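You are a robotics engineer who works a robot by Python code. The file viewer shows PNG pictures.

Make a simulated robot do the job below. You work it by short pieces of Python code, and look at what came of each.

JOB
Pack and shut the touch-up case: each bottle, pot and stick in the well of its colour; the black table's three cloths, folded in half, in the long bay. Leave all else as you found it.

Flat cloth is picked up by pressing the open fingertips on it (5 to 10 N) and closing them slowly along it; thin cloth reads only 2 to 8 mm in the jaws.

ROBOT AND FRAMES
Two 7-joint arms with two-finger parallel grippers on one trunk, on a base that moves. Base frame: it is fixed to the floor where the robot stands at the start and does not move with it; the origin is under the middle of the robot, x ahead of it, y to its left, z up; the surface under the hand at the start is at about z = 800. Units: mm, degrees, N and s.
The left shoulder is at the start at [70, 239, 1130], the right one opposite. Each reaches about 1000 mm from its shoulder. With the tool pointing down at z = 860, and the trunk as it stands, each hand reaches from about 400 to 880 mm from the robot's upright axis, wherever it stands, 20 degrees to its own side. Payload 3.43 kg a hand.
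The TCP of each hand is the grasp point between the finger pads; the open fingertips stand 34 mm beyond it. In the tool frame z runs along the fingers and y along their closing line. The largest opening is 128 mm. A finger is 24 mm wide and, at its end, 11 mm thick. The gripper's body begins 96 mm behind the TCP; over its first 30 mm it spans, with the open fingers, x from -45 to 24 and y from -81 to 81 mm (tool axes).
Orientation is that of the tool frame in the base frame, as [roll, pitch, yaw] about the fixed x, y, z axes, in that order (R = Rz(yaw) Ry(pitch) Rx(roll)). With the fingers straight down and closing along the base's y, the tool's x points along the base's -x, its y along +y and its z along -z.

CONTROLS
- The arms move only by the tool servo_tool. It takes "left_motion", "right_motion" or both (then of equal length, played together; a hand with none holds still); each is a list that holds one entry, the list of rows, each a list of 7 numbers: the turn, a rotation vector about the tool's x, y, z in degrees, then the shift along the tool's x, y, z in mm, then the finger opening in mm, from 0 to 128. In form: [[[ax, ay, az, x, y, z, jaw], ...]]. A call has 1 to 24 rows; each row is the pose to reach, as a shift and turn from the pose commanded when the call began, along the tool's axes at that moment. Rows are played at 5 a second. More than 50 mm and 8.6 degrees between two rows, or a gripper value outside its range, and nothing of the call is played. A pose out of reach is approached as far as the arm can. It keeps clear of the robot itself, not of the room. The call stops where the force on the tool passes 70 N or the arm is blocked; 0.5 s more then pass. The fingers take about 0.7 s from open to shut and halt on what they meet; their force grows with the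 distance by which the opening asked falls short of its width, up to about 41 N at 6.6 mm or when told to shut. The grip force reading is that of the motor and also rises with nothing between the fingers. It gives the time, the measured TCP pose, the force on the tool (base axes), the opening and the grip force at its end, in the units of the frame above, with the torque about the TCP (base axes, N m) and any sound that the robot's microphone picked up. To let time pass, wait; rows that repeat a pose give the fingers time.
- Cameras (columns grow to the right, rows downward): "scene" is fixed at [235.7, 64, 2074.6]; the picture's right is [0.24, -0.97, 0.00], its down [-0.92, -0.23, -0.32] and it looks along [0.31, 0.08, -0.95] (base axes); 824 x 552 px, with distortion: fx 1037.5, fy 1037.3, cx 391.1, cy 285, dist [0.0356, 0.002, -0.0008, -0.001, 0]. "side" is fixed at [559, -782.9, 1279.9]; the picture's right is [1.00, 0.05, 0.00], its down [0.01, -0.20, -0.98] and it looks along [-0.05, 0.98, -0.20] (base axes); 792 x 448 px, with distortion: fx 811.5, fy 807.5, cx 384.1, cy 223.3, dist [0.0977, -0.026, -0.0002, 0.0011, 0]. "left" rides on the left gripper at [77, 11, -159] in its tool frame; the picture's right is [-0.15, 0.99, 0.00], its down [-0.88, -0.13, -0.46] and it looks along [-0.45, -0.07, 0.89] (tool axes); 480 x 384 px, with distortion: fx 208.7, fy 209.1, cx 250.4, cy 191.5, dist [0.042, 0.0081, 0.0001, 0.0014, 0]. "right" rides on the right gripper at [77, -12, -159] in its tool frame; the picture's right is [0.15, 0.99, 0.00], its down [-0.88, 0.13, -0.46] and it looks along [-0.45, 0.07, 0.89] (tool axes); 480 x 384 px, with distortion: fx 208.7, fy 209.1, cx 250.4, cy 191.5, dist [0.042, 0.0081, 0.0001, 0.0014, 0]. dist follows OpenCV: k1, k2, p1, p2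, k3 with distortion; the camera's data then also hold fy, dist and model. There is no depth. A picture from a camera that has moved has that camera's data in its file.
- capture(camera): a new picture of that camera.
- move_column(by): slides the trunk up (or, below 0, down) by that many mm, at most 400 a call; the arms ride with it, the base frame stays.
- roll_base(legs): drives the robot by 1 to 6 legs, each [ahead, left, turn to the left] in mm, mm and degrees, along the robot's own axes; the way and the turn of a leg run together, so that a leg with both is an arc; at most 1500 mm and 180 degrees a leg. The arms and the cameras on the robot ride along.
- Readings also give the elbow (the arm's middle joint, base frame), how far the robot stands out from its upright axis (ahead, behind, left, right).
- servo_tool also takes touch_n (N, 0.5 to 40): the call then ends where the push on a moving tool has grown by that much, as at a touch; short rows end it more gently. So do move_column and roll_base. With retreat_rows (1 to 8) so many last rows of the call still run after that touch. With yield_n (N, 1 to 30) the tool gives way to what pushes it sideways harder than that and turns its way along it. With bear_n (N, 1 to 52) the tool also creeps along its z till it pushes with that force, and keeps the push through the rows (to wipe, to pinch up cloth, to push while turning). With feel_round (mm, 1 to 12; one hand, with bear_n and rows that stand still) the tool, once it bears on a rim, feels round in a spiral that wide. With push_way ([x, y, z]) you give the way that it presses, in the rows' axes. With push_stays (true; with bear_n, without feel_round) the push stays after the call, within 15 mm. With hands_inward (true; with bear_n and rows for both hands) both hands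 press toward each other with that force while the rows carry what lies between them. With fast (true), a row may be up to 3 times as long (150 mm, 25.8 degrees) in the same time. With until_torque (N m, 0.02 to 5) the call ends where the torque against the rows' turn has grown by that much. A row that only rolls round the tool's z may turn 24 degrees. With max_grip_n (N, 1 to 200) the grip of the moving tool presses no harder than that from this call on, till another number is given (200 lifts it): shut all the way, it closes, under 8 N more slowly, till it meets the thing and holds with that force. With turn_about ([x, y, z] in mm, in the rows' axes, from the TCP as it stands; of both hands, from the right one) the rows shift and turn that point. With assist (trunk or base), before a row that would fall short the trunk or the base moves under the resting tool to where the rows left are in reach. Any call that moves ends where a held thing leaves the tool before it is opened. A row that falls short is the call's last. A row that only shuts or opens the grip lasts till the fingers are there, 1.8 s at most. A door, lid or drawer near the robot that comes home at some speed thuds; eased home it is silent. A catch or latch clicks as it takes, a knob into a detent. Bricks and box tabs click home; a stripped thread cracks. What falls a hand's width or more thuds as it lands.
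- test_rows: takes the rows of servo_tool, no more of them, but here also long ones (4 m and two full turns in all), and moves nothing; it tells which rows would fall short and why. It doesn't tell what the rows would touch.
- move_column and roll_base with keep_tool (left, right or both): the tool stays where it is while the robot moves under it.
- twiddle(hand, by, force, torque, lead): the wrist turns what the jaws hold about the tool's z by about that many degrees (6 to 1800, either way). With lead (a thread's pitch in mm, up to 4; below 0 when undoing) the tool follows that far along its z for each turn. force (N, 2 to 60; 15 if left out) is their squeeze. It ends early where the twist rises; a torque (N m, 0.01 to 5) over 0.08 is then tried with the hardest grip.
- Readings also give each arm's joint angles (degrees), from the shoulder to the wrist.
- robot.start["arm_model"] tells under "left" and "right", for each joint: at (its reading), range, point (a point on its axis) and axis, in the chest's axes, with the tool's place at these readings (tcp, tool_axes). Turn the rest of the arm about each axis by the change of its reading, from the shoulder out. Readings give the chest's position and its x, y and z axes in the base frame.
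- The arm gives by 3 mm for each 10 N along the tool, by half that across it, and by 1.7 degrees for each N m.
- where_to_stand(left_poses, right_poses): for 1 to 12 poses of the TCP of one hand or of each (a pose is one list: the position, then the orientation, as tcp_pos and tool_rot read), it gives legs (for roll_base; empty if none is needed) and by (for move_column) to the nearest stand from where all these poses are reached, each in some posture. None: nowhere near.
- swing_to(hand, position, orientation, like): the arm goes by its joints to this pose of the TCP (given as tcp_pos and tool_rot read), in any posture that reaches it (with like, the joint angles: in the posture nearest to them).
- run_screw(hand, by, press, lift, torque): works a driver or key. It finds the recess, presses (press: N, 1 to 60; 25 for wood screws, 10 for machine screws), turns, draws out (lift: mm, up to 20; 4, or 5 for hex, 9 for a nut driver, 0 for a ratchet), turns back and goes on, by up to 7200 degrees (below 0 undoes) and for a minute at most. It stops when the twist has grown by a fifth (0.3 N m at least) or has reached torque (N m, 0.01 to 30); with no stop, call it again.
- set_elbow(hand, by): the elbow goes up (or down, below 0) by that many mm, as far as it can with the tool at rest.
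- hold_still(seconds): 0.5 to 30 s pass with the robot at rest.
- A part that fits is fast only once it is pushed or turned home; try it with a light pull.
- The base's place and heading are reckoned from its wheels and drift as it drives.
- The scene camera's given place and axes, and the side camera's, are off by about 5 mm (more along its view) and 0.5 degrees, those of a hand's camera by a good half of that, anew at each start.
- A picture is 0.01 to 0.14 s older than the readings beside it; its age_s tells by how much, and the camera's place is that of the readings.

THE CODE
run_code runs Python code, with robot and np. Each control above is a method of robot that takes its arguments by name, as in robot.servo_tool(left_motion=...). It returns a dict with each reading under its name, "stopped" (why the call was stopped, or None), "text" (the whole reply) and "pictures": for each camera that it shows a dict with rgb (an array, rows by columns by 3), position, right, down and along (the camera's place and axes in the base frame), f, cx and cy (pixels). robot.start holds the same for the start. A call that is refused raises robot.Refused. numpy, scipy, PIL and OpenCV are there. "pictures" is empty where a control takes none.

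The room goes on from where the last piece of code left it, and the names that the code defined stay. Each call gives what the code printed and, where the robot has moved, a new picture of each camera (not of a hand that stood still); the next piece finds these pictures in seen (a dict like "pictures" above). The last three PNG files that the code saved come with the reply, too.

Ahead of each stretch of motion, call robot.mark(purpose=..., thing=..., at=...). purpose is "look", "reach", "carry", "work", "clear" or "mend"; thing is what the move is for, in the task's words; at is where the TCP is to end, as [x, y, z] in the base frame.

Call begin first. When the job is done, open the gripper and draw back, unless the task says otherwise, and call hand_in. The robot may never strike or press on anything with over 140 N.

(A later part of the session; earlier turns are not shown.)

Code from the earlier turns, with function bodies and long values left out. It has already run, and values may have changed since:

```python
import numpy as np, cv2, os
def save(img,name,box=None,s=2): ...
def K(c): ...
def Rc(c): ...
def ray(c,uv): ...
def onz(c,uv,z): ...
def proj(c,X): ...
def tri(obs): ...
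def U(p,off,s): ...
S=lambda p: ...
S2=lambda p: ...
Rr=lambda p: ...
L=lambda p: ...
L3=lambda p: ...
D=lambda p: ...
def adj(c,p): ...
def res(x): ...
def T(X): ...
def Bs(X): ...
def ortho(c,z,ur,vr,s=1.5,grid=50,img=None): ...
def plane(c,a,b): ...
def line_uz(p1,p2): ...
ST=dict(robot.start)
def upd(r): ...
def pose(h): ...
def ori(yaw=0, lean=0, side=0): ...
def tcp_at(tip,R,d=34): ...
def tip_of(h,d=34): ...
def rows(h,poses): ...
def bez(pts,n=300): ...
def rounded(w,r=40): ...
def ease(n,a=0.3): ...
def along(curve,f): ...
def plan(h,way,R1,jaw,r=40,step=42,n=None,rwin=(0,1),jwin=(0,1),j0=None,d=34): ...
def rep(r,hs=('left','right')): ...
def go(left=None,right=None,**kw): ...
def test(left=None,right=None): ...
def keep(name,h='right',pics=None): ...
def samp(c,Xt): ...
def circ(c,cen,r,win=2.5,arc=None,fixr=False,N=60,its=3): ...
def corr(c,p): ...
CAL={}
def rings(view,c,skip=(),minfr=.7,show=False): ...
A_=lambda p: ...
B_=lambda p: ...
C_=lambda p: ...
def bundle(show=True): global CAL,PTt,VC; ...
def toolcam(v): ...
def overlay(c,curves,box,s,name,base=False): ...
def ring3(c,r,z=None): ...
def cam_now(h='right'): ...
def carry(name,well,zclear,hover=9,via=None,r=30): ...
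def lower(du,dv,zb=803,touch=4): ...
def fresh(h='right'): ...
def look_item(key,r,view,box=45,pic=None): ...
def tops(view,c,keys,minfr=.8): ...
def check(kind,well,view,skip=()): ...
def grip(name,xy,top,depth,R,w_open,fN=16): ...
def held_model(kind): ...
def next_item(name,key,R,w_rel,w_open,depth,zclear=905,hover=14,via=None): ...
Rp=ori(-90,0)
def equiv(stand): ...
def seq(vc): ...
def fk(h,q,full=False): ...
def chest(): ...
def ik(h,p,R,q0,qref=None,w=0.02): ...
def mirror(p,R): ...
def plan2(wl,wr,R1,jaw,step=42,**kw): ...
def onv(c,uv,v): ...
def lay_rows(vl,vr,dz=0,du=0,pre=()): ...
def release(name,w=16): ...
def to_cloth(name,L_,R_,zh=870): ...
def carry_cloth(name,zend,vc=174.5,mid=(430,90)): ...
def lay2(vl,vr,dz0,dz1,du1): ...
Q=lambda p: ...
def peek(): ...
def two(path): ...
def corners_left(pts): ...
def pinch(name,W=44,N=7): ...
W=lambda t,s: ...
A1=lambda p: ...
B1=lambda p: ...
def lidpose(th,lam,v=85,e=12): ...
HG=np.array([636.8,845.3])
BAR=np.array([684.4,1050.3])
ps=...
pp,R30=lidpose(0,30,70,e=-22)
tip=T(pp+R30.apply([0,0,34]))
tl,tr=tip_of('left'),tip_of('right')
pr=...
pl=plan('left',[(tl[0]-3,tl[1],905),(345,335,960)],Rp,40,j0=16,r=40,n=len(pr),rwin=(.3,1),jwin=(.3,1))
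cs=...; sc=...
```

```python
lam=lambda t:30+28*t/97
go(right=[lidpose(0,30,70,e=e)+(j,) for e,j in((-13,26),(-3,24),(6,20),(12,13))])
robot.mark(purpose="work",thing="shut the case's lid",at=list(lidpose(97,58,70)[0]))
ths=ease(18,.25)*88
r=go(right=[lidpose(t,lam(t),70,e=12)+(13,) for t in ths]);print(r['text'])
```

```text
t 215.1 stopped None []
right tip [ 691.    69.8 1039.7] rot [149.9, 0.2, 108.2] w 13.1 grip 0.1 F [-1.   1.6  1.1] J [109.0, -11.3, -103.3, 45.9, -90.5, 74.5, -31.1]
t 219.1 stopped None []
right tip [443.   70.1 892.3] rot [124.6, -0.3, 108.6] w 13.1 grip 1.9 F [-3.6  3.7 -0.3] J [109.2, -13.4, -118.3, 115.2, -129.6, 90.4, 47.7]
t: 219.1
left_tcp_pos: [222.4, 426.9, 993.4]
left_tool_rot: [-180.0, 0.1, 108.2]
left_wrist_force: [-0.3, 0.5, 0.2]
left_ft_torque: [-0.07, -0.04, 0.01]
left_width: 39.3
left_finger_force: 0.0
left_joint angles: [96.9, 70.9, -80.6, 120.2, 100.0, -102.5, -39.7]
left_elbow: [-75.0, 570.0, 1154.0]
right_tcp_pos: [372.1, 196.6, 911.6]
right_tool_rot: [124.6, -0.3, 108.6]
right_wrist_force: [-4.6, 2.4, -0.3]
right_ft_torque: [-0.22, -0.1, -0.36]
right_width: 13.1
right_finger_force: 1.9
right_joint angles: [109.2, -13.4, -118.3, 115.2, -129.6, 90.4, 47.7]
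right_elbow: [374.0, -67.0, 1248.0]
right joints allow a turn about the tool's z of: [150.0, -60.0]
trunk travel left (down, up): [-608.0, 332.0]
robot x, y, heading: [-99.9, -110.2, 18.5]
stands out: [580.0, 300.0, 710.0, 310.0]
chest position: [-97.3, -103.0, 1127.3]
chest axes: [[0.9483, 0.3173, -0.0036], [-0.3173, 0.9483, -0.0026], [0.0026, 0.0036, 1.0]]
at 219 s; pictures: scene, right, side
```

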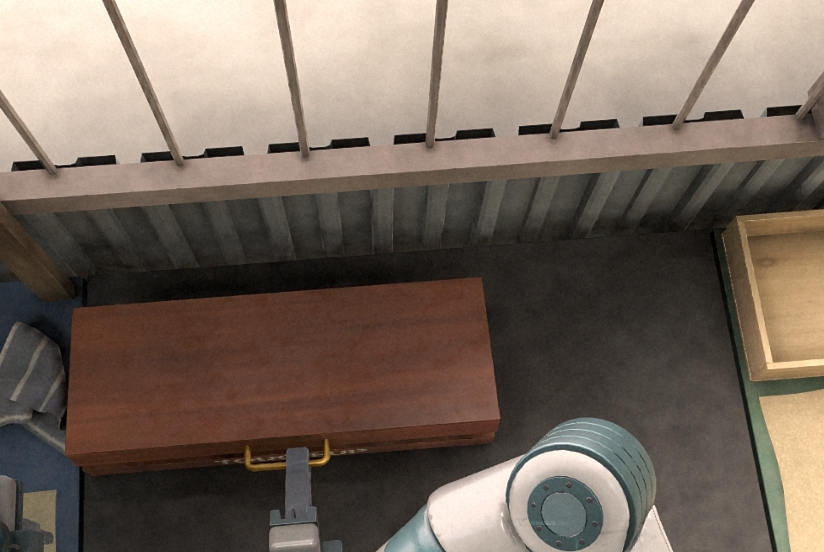

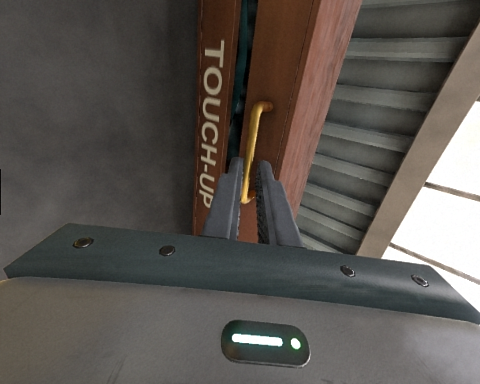

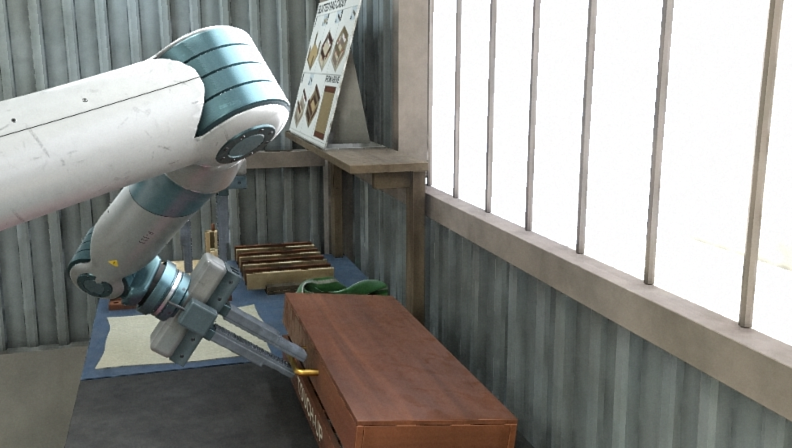

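```python
r=go(right=[lidpose(t,lam(t),70,e=12)+(13,) for t in np.arange(89.5,101.1,1.15)],touch_n=7);print(r['text'][-700:])
cr=corr(fresh('right'),CAL['right']);save(cr['rgb'],'a.png',(150,0,360,250),4)
save(fresh('side')['rgb'],'b.png',(260,280,540,448),5)
save(fresh('left')['rgb'],'c.png',(280,90,480,260),6)
```

```text
t 221.6 stopped stopped in row 10 (right hand): the force on the tool changed by as much as was asked; the commanded pose now lies on the row's line, as far along as the tool got []
right tip [439.   70.2 863.3] rot [121.5, 0.3, 108.0] w 13.1 grip 0.8 F [-0.8  2.9  2.8] J [105.8, -16.6, -122.3, 114.2, -133.2, 93.8, 51.6]
1.7, 2.5, 2.8]
right_ft_torque: [-0.17, -0.18, -0.4]
right_width: 13.1
right_finger_force: 0.8
right_joint angles: [105.8, -16.6, -122.3, 114.2, -133.2, 93.8, 51.6]
right_elbow: [367.0, -46.0, 1220.0]
right joints allow a turn about the tool's z of: [150.0, -30.0]
trunk travel left (down, up): [-608.0, 332.0]
robot x, y, heading: [-99.9, -110.2, 18.5]
stands out: [580.0, 300.0, 710.0, 310.0]
chest position: [-97.3, -103.0, 1127.2]
chest axes: [[0.9483, 0.3172, -0.0035], [-0.3172, 0.9483, -0.0025], [0.0025, 0.0035, 1.0]]
heard: thud
stopped in row 10 (right hand): the force on the tool changed by as much as was asked; the commanded pose now lies on the row's line, as far along as the tool got
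at 222 s; pictures: scene, right, side, a.png, b.png, c.png
```

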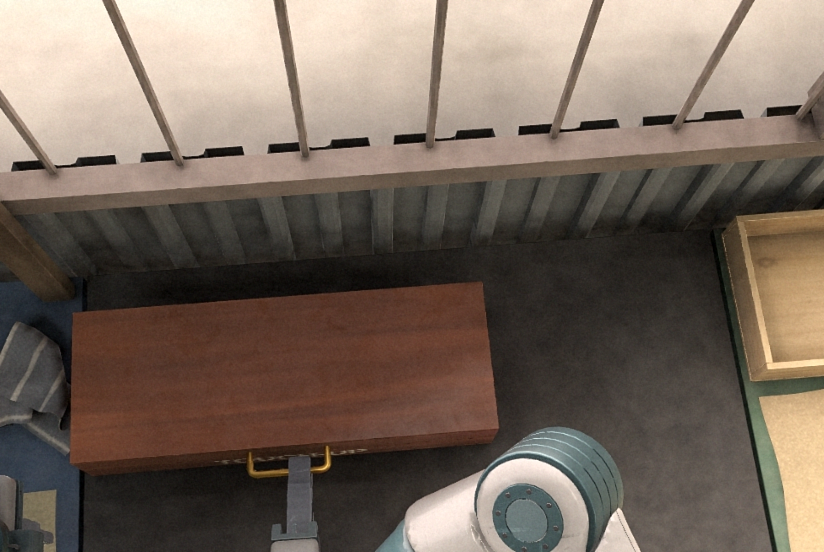

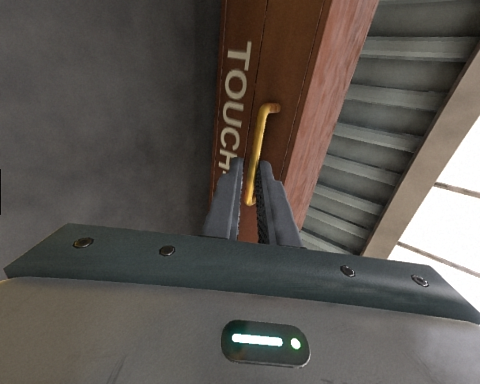

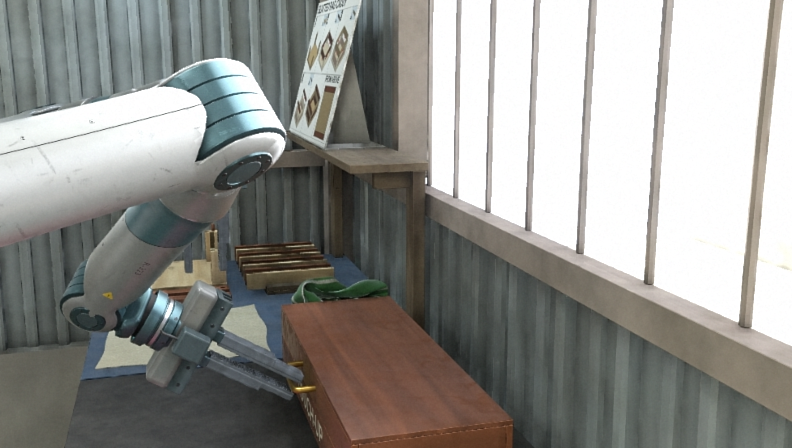

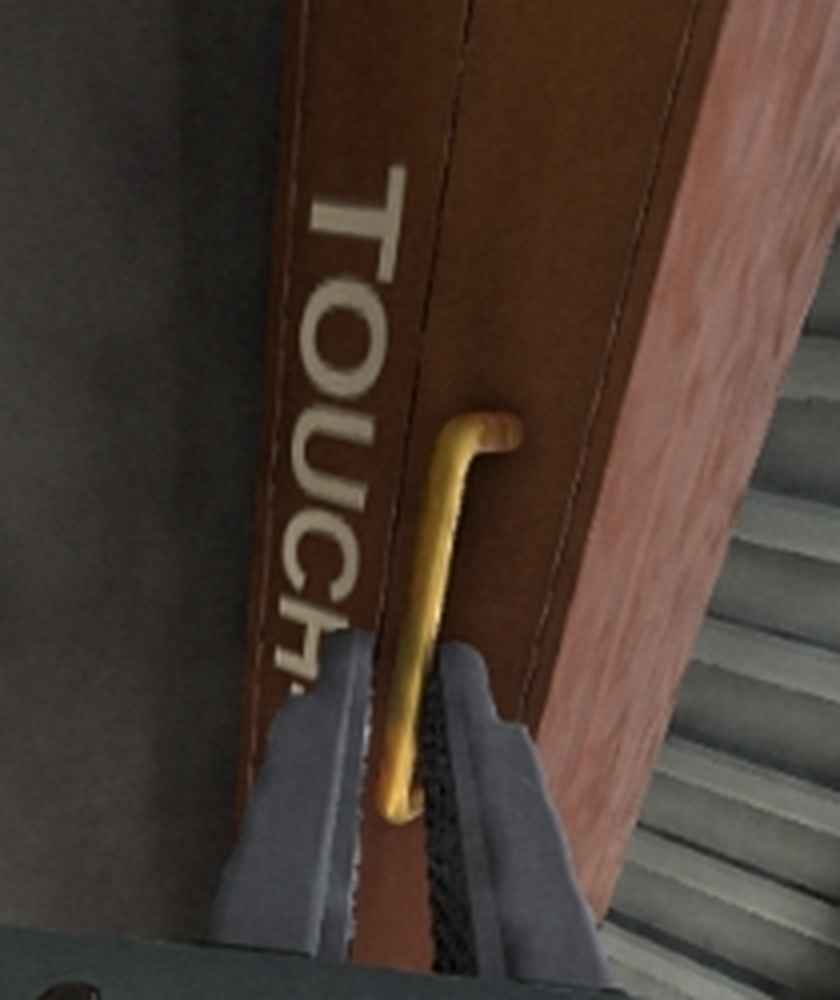

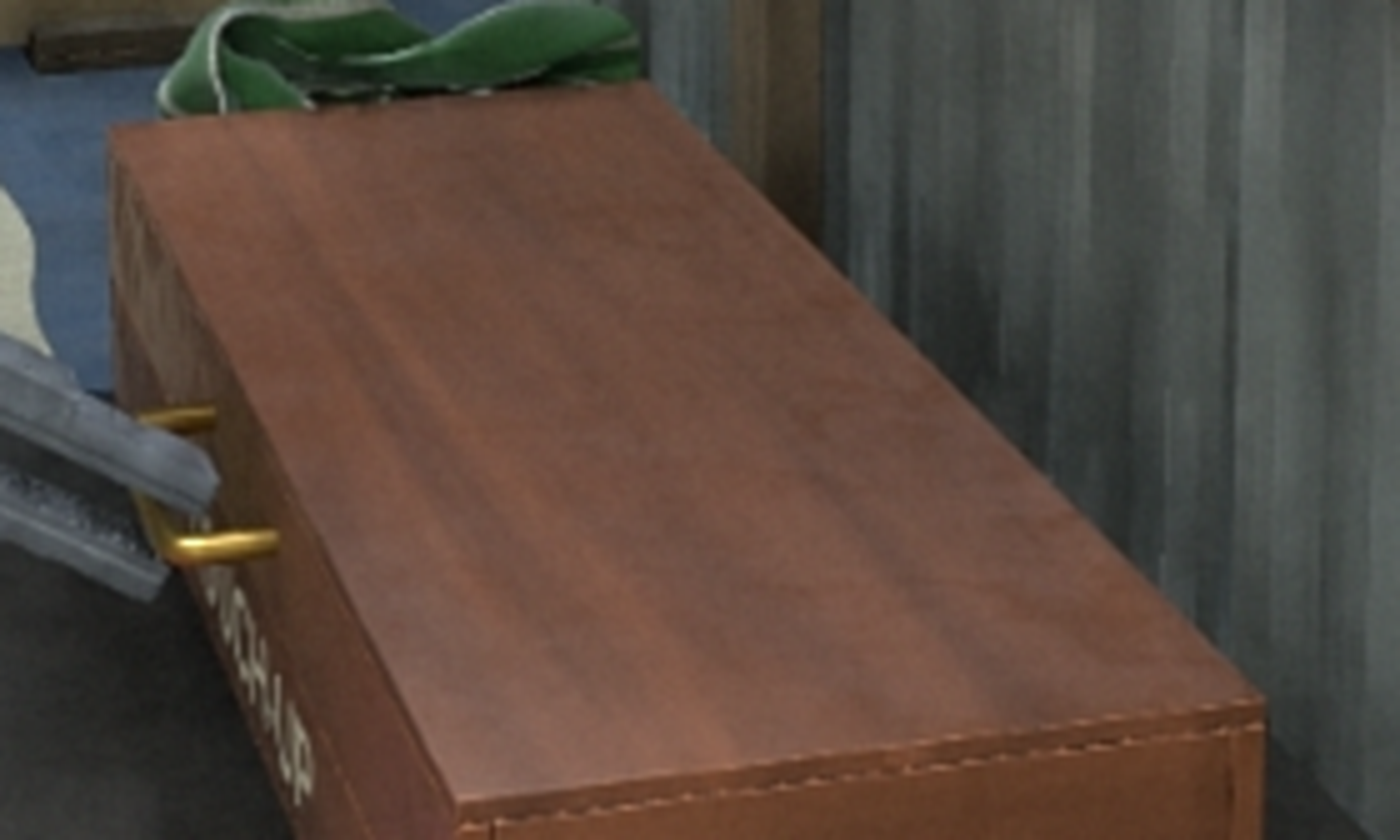

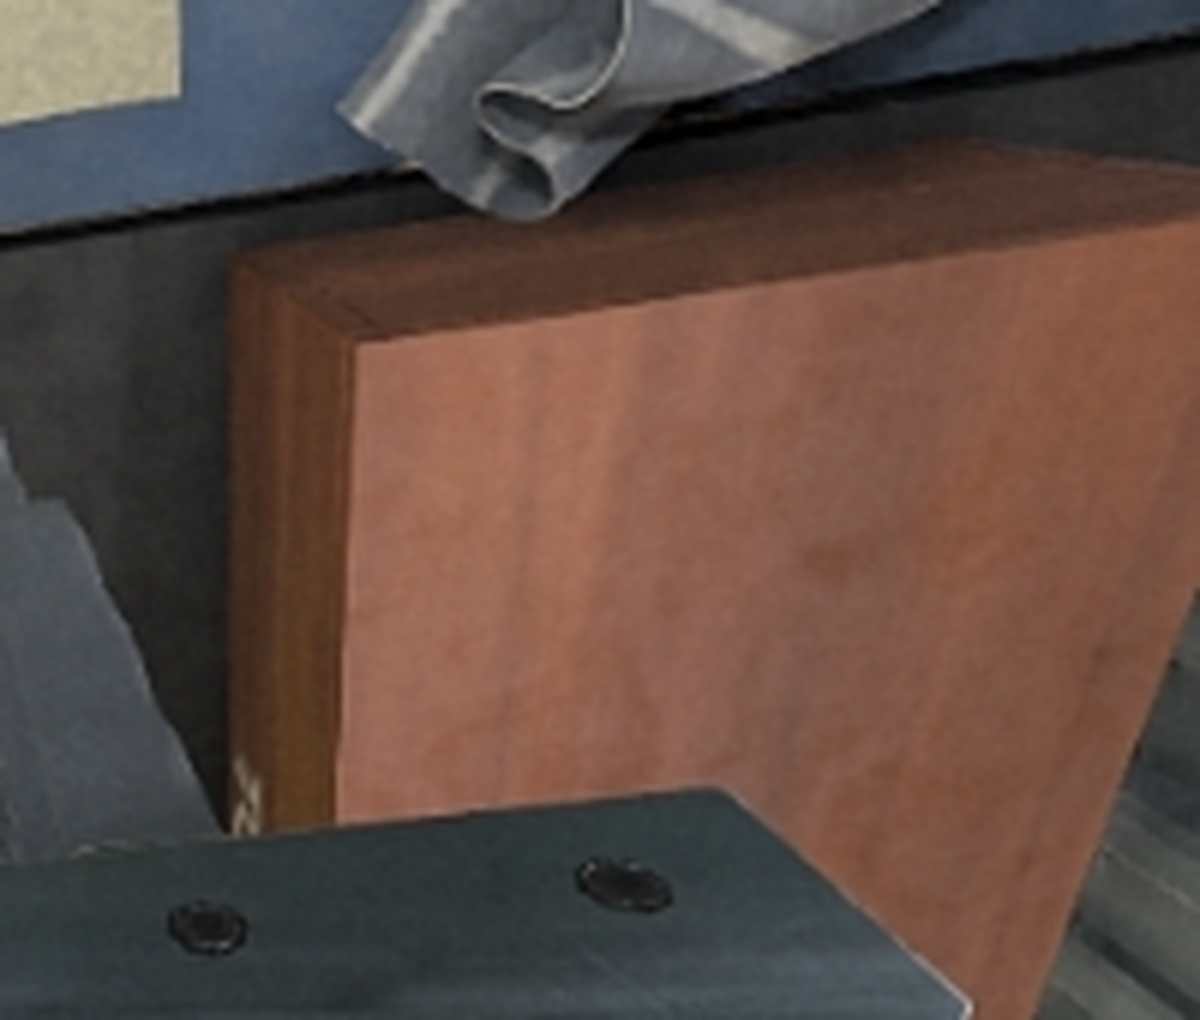

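```python
t=tip_of('right');p,R=pose('right');ax=T(R.apply([0,0,1]))
end=np.array([330,20,965.]);Re=ori(-90,30)
robot.mark(purpose="clear",thing="touch-up case",at=list(tcp_at(end,Re)))
ps=[(p,R,24)]+plan('right',[t-ax*50,end],Re,70,j0=24,r=25,rwin=(.25,1),jwin=(.15,1),step=30)
if 'every row' in test(right=ps)['text']: r=go(right=ps);print([l for l in r['text'].split('\n') if 'heard' in l])
cr=fresh('right');save(cr['rgb'],'a.png',(150,0,420,250),4)
sc=corr(fresh('scene'),CAL['scene']);cs=corr(fresh('side'),CAL['side'])
print('lid top corners',[T(tri([(sc,a),(cs,U(b,(260,280),5))])[0]) for a,b in(((71,463.5),(110,128)),((73,312.5),(648,83)),((498.5,429),(455,800)),((483,282),(1262,700)))])
```

```text
every row is in reach
t 224.2 stopped None []
right tip [328.8  19.1 964.9] rot [149.9, -0.4, 108.4] w 70.2 grip 0.1 F [-0.5  2.1  0.6] J [113.9, -0.1, -96.1, 125.9, -99.0, 88.6, 36.9]
[]
lid top corners [array([454.2, 325.7, 894.4]), array([633.3, 326.7, 894.5]), array([ 454.2, -161.5,  895.7]), array([ 632.7, -163.2,  896.5])]
at 224 s; pictures: scene, right, side, a.png
```

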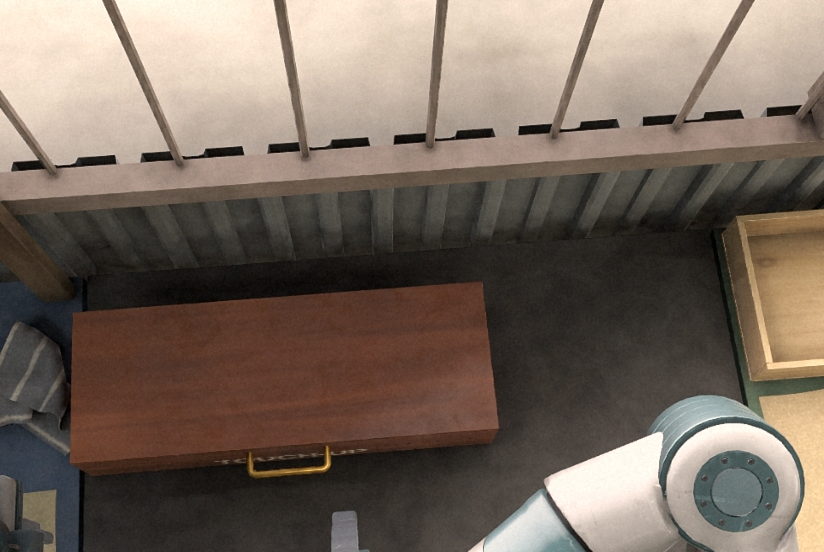

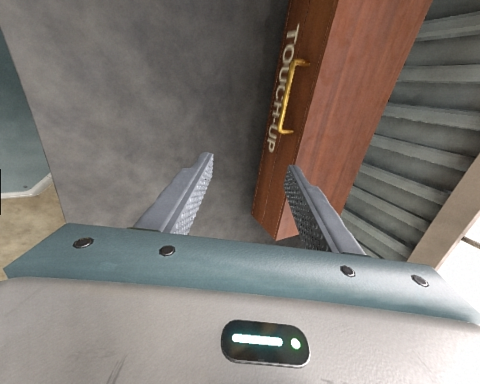

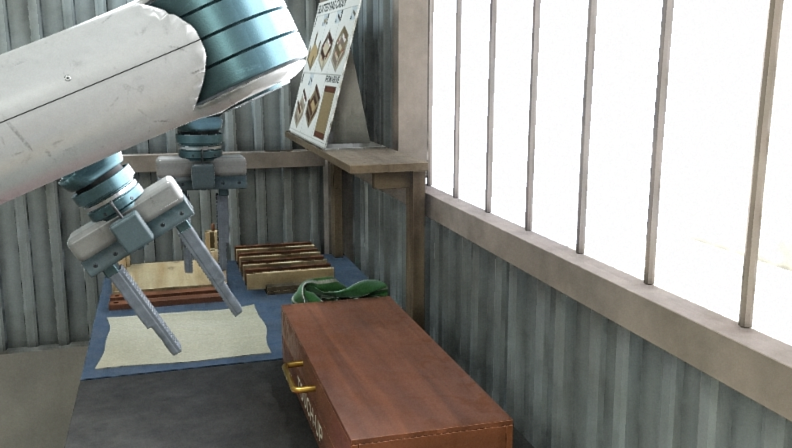

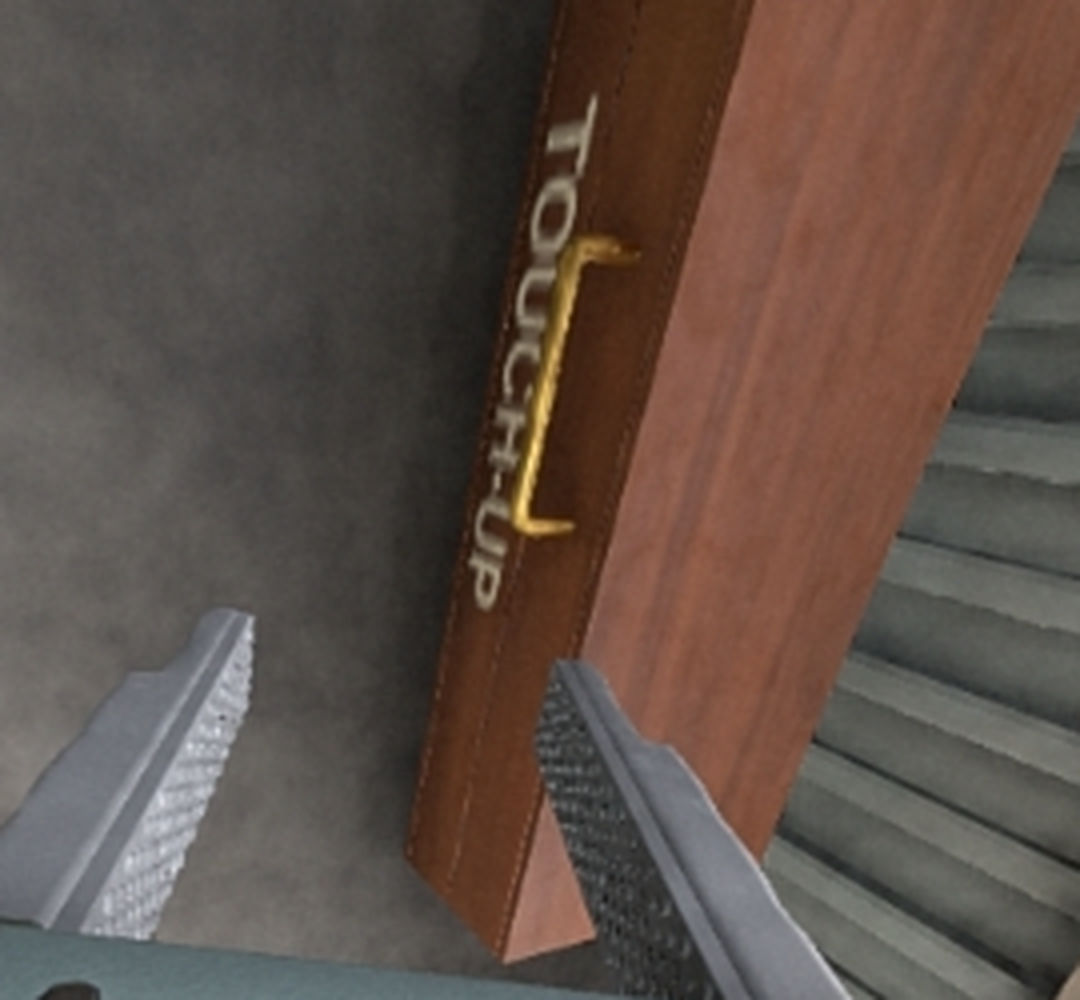

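Request:
hand_in()

```text
Handed in.
```

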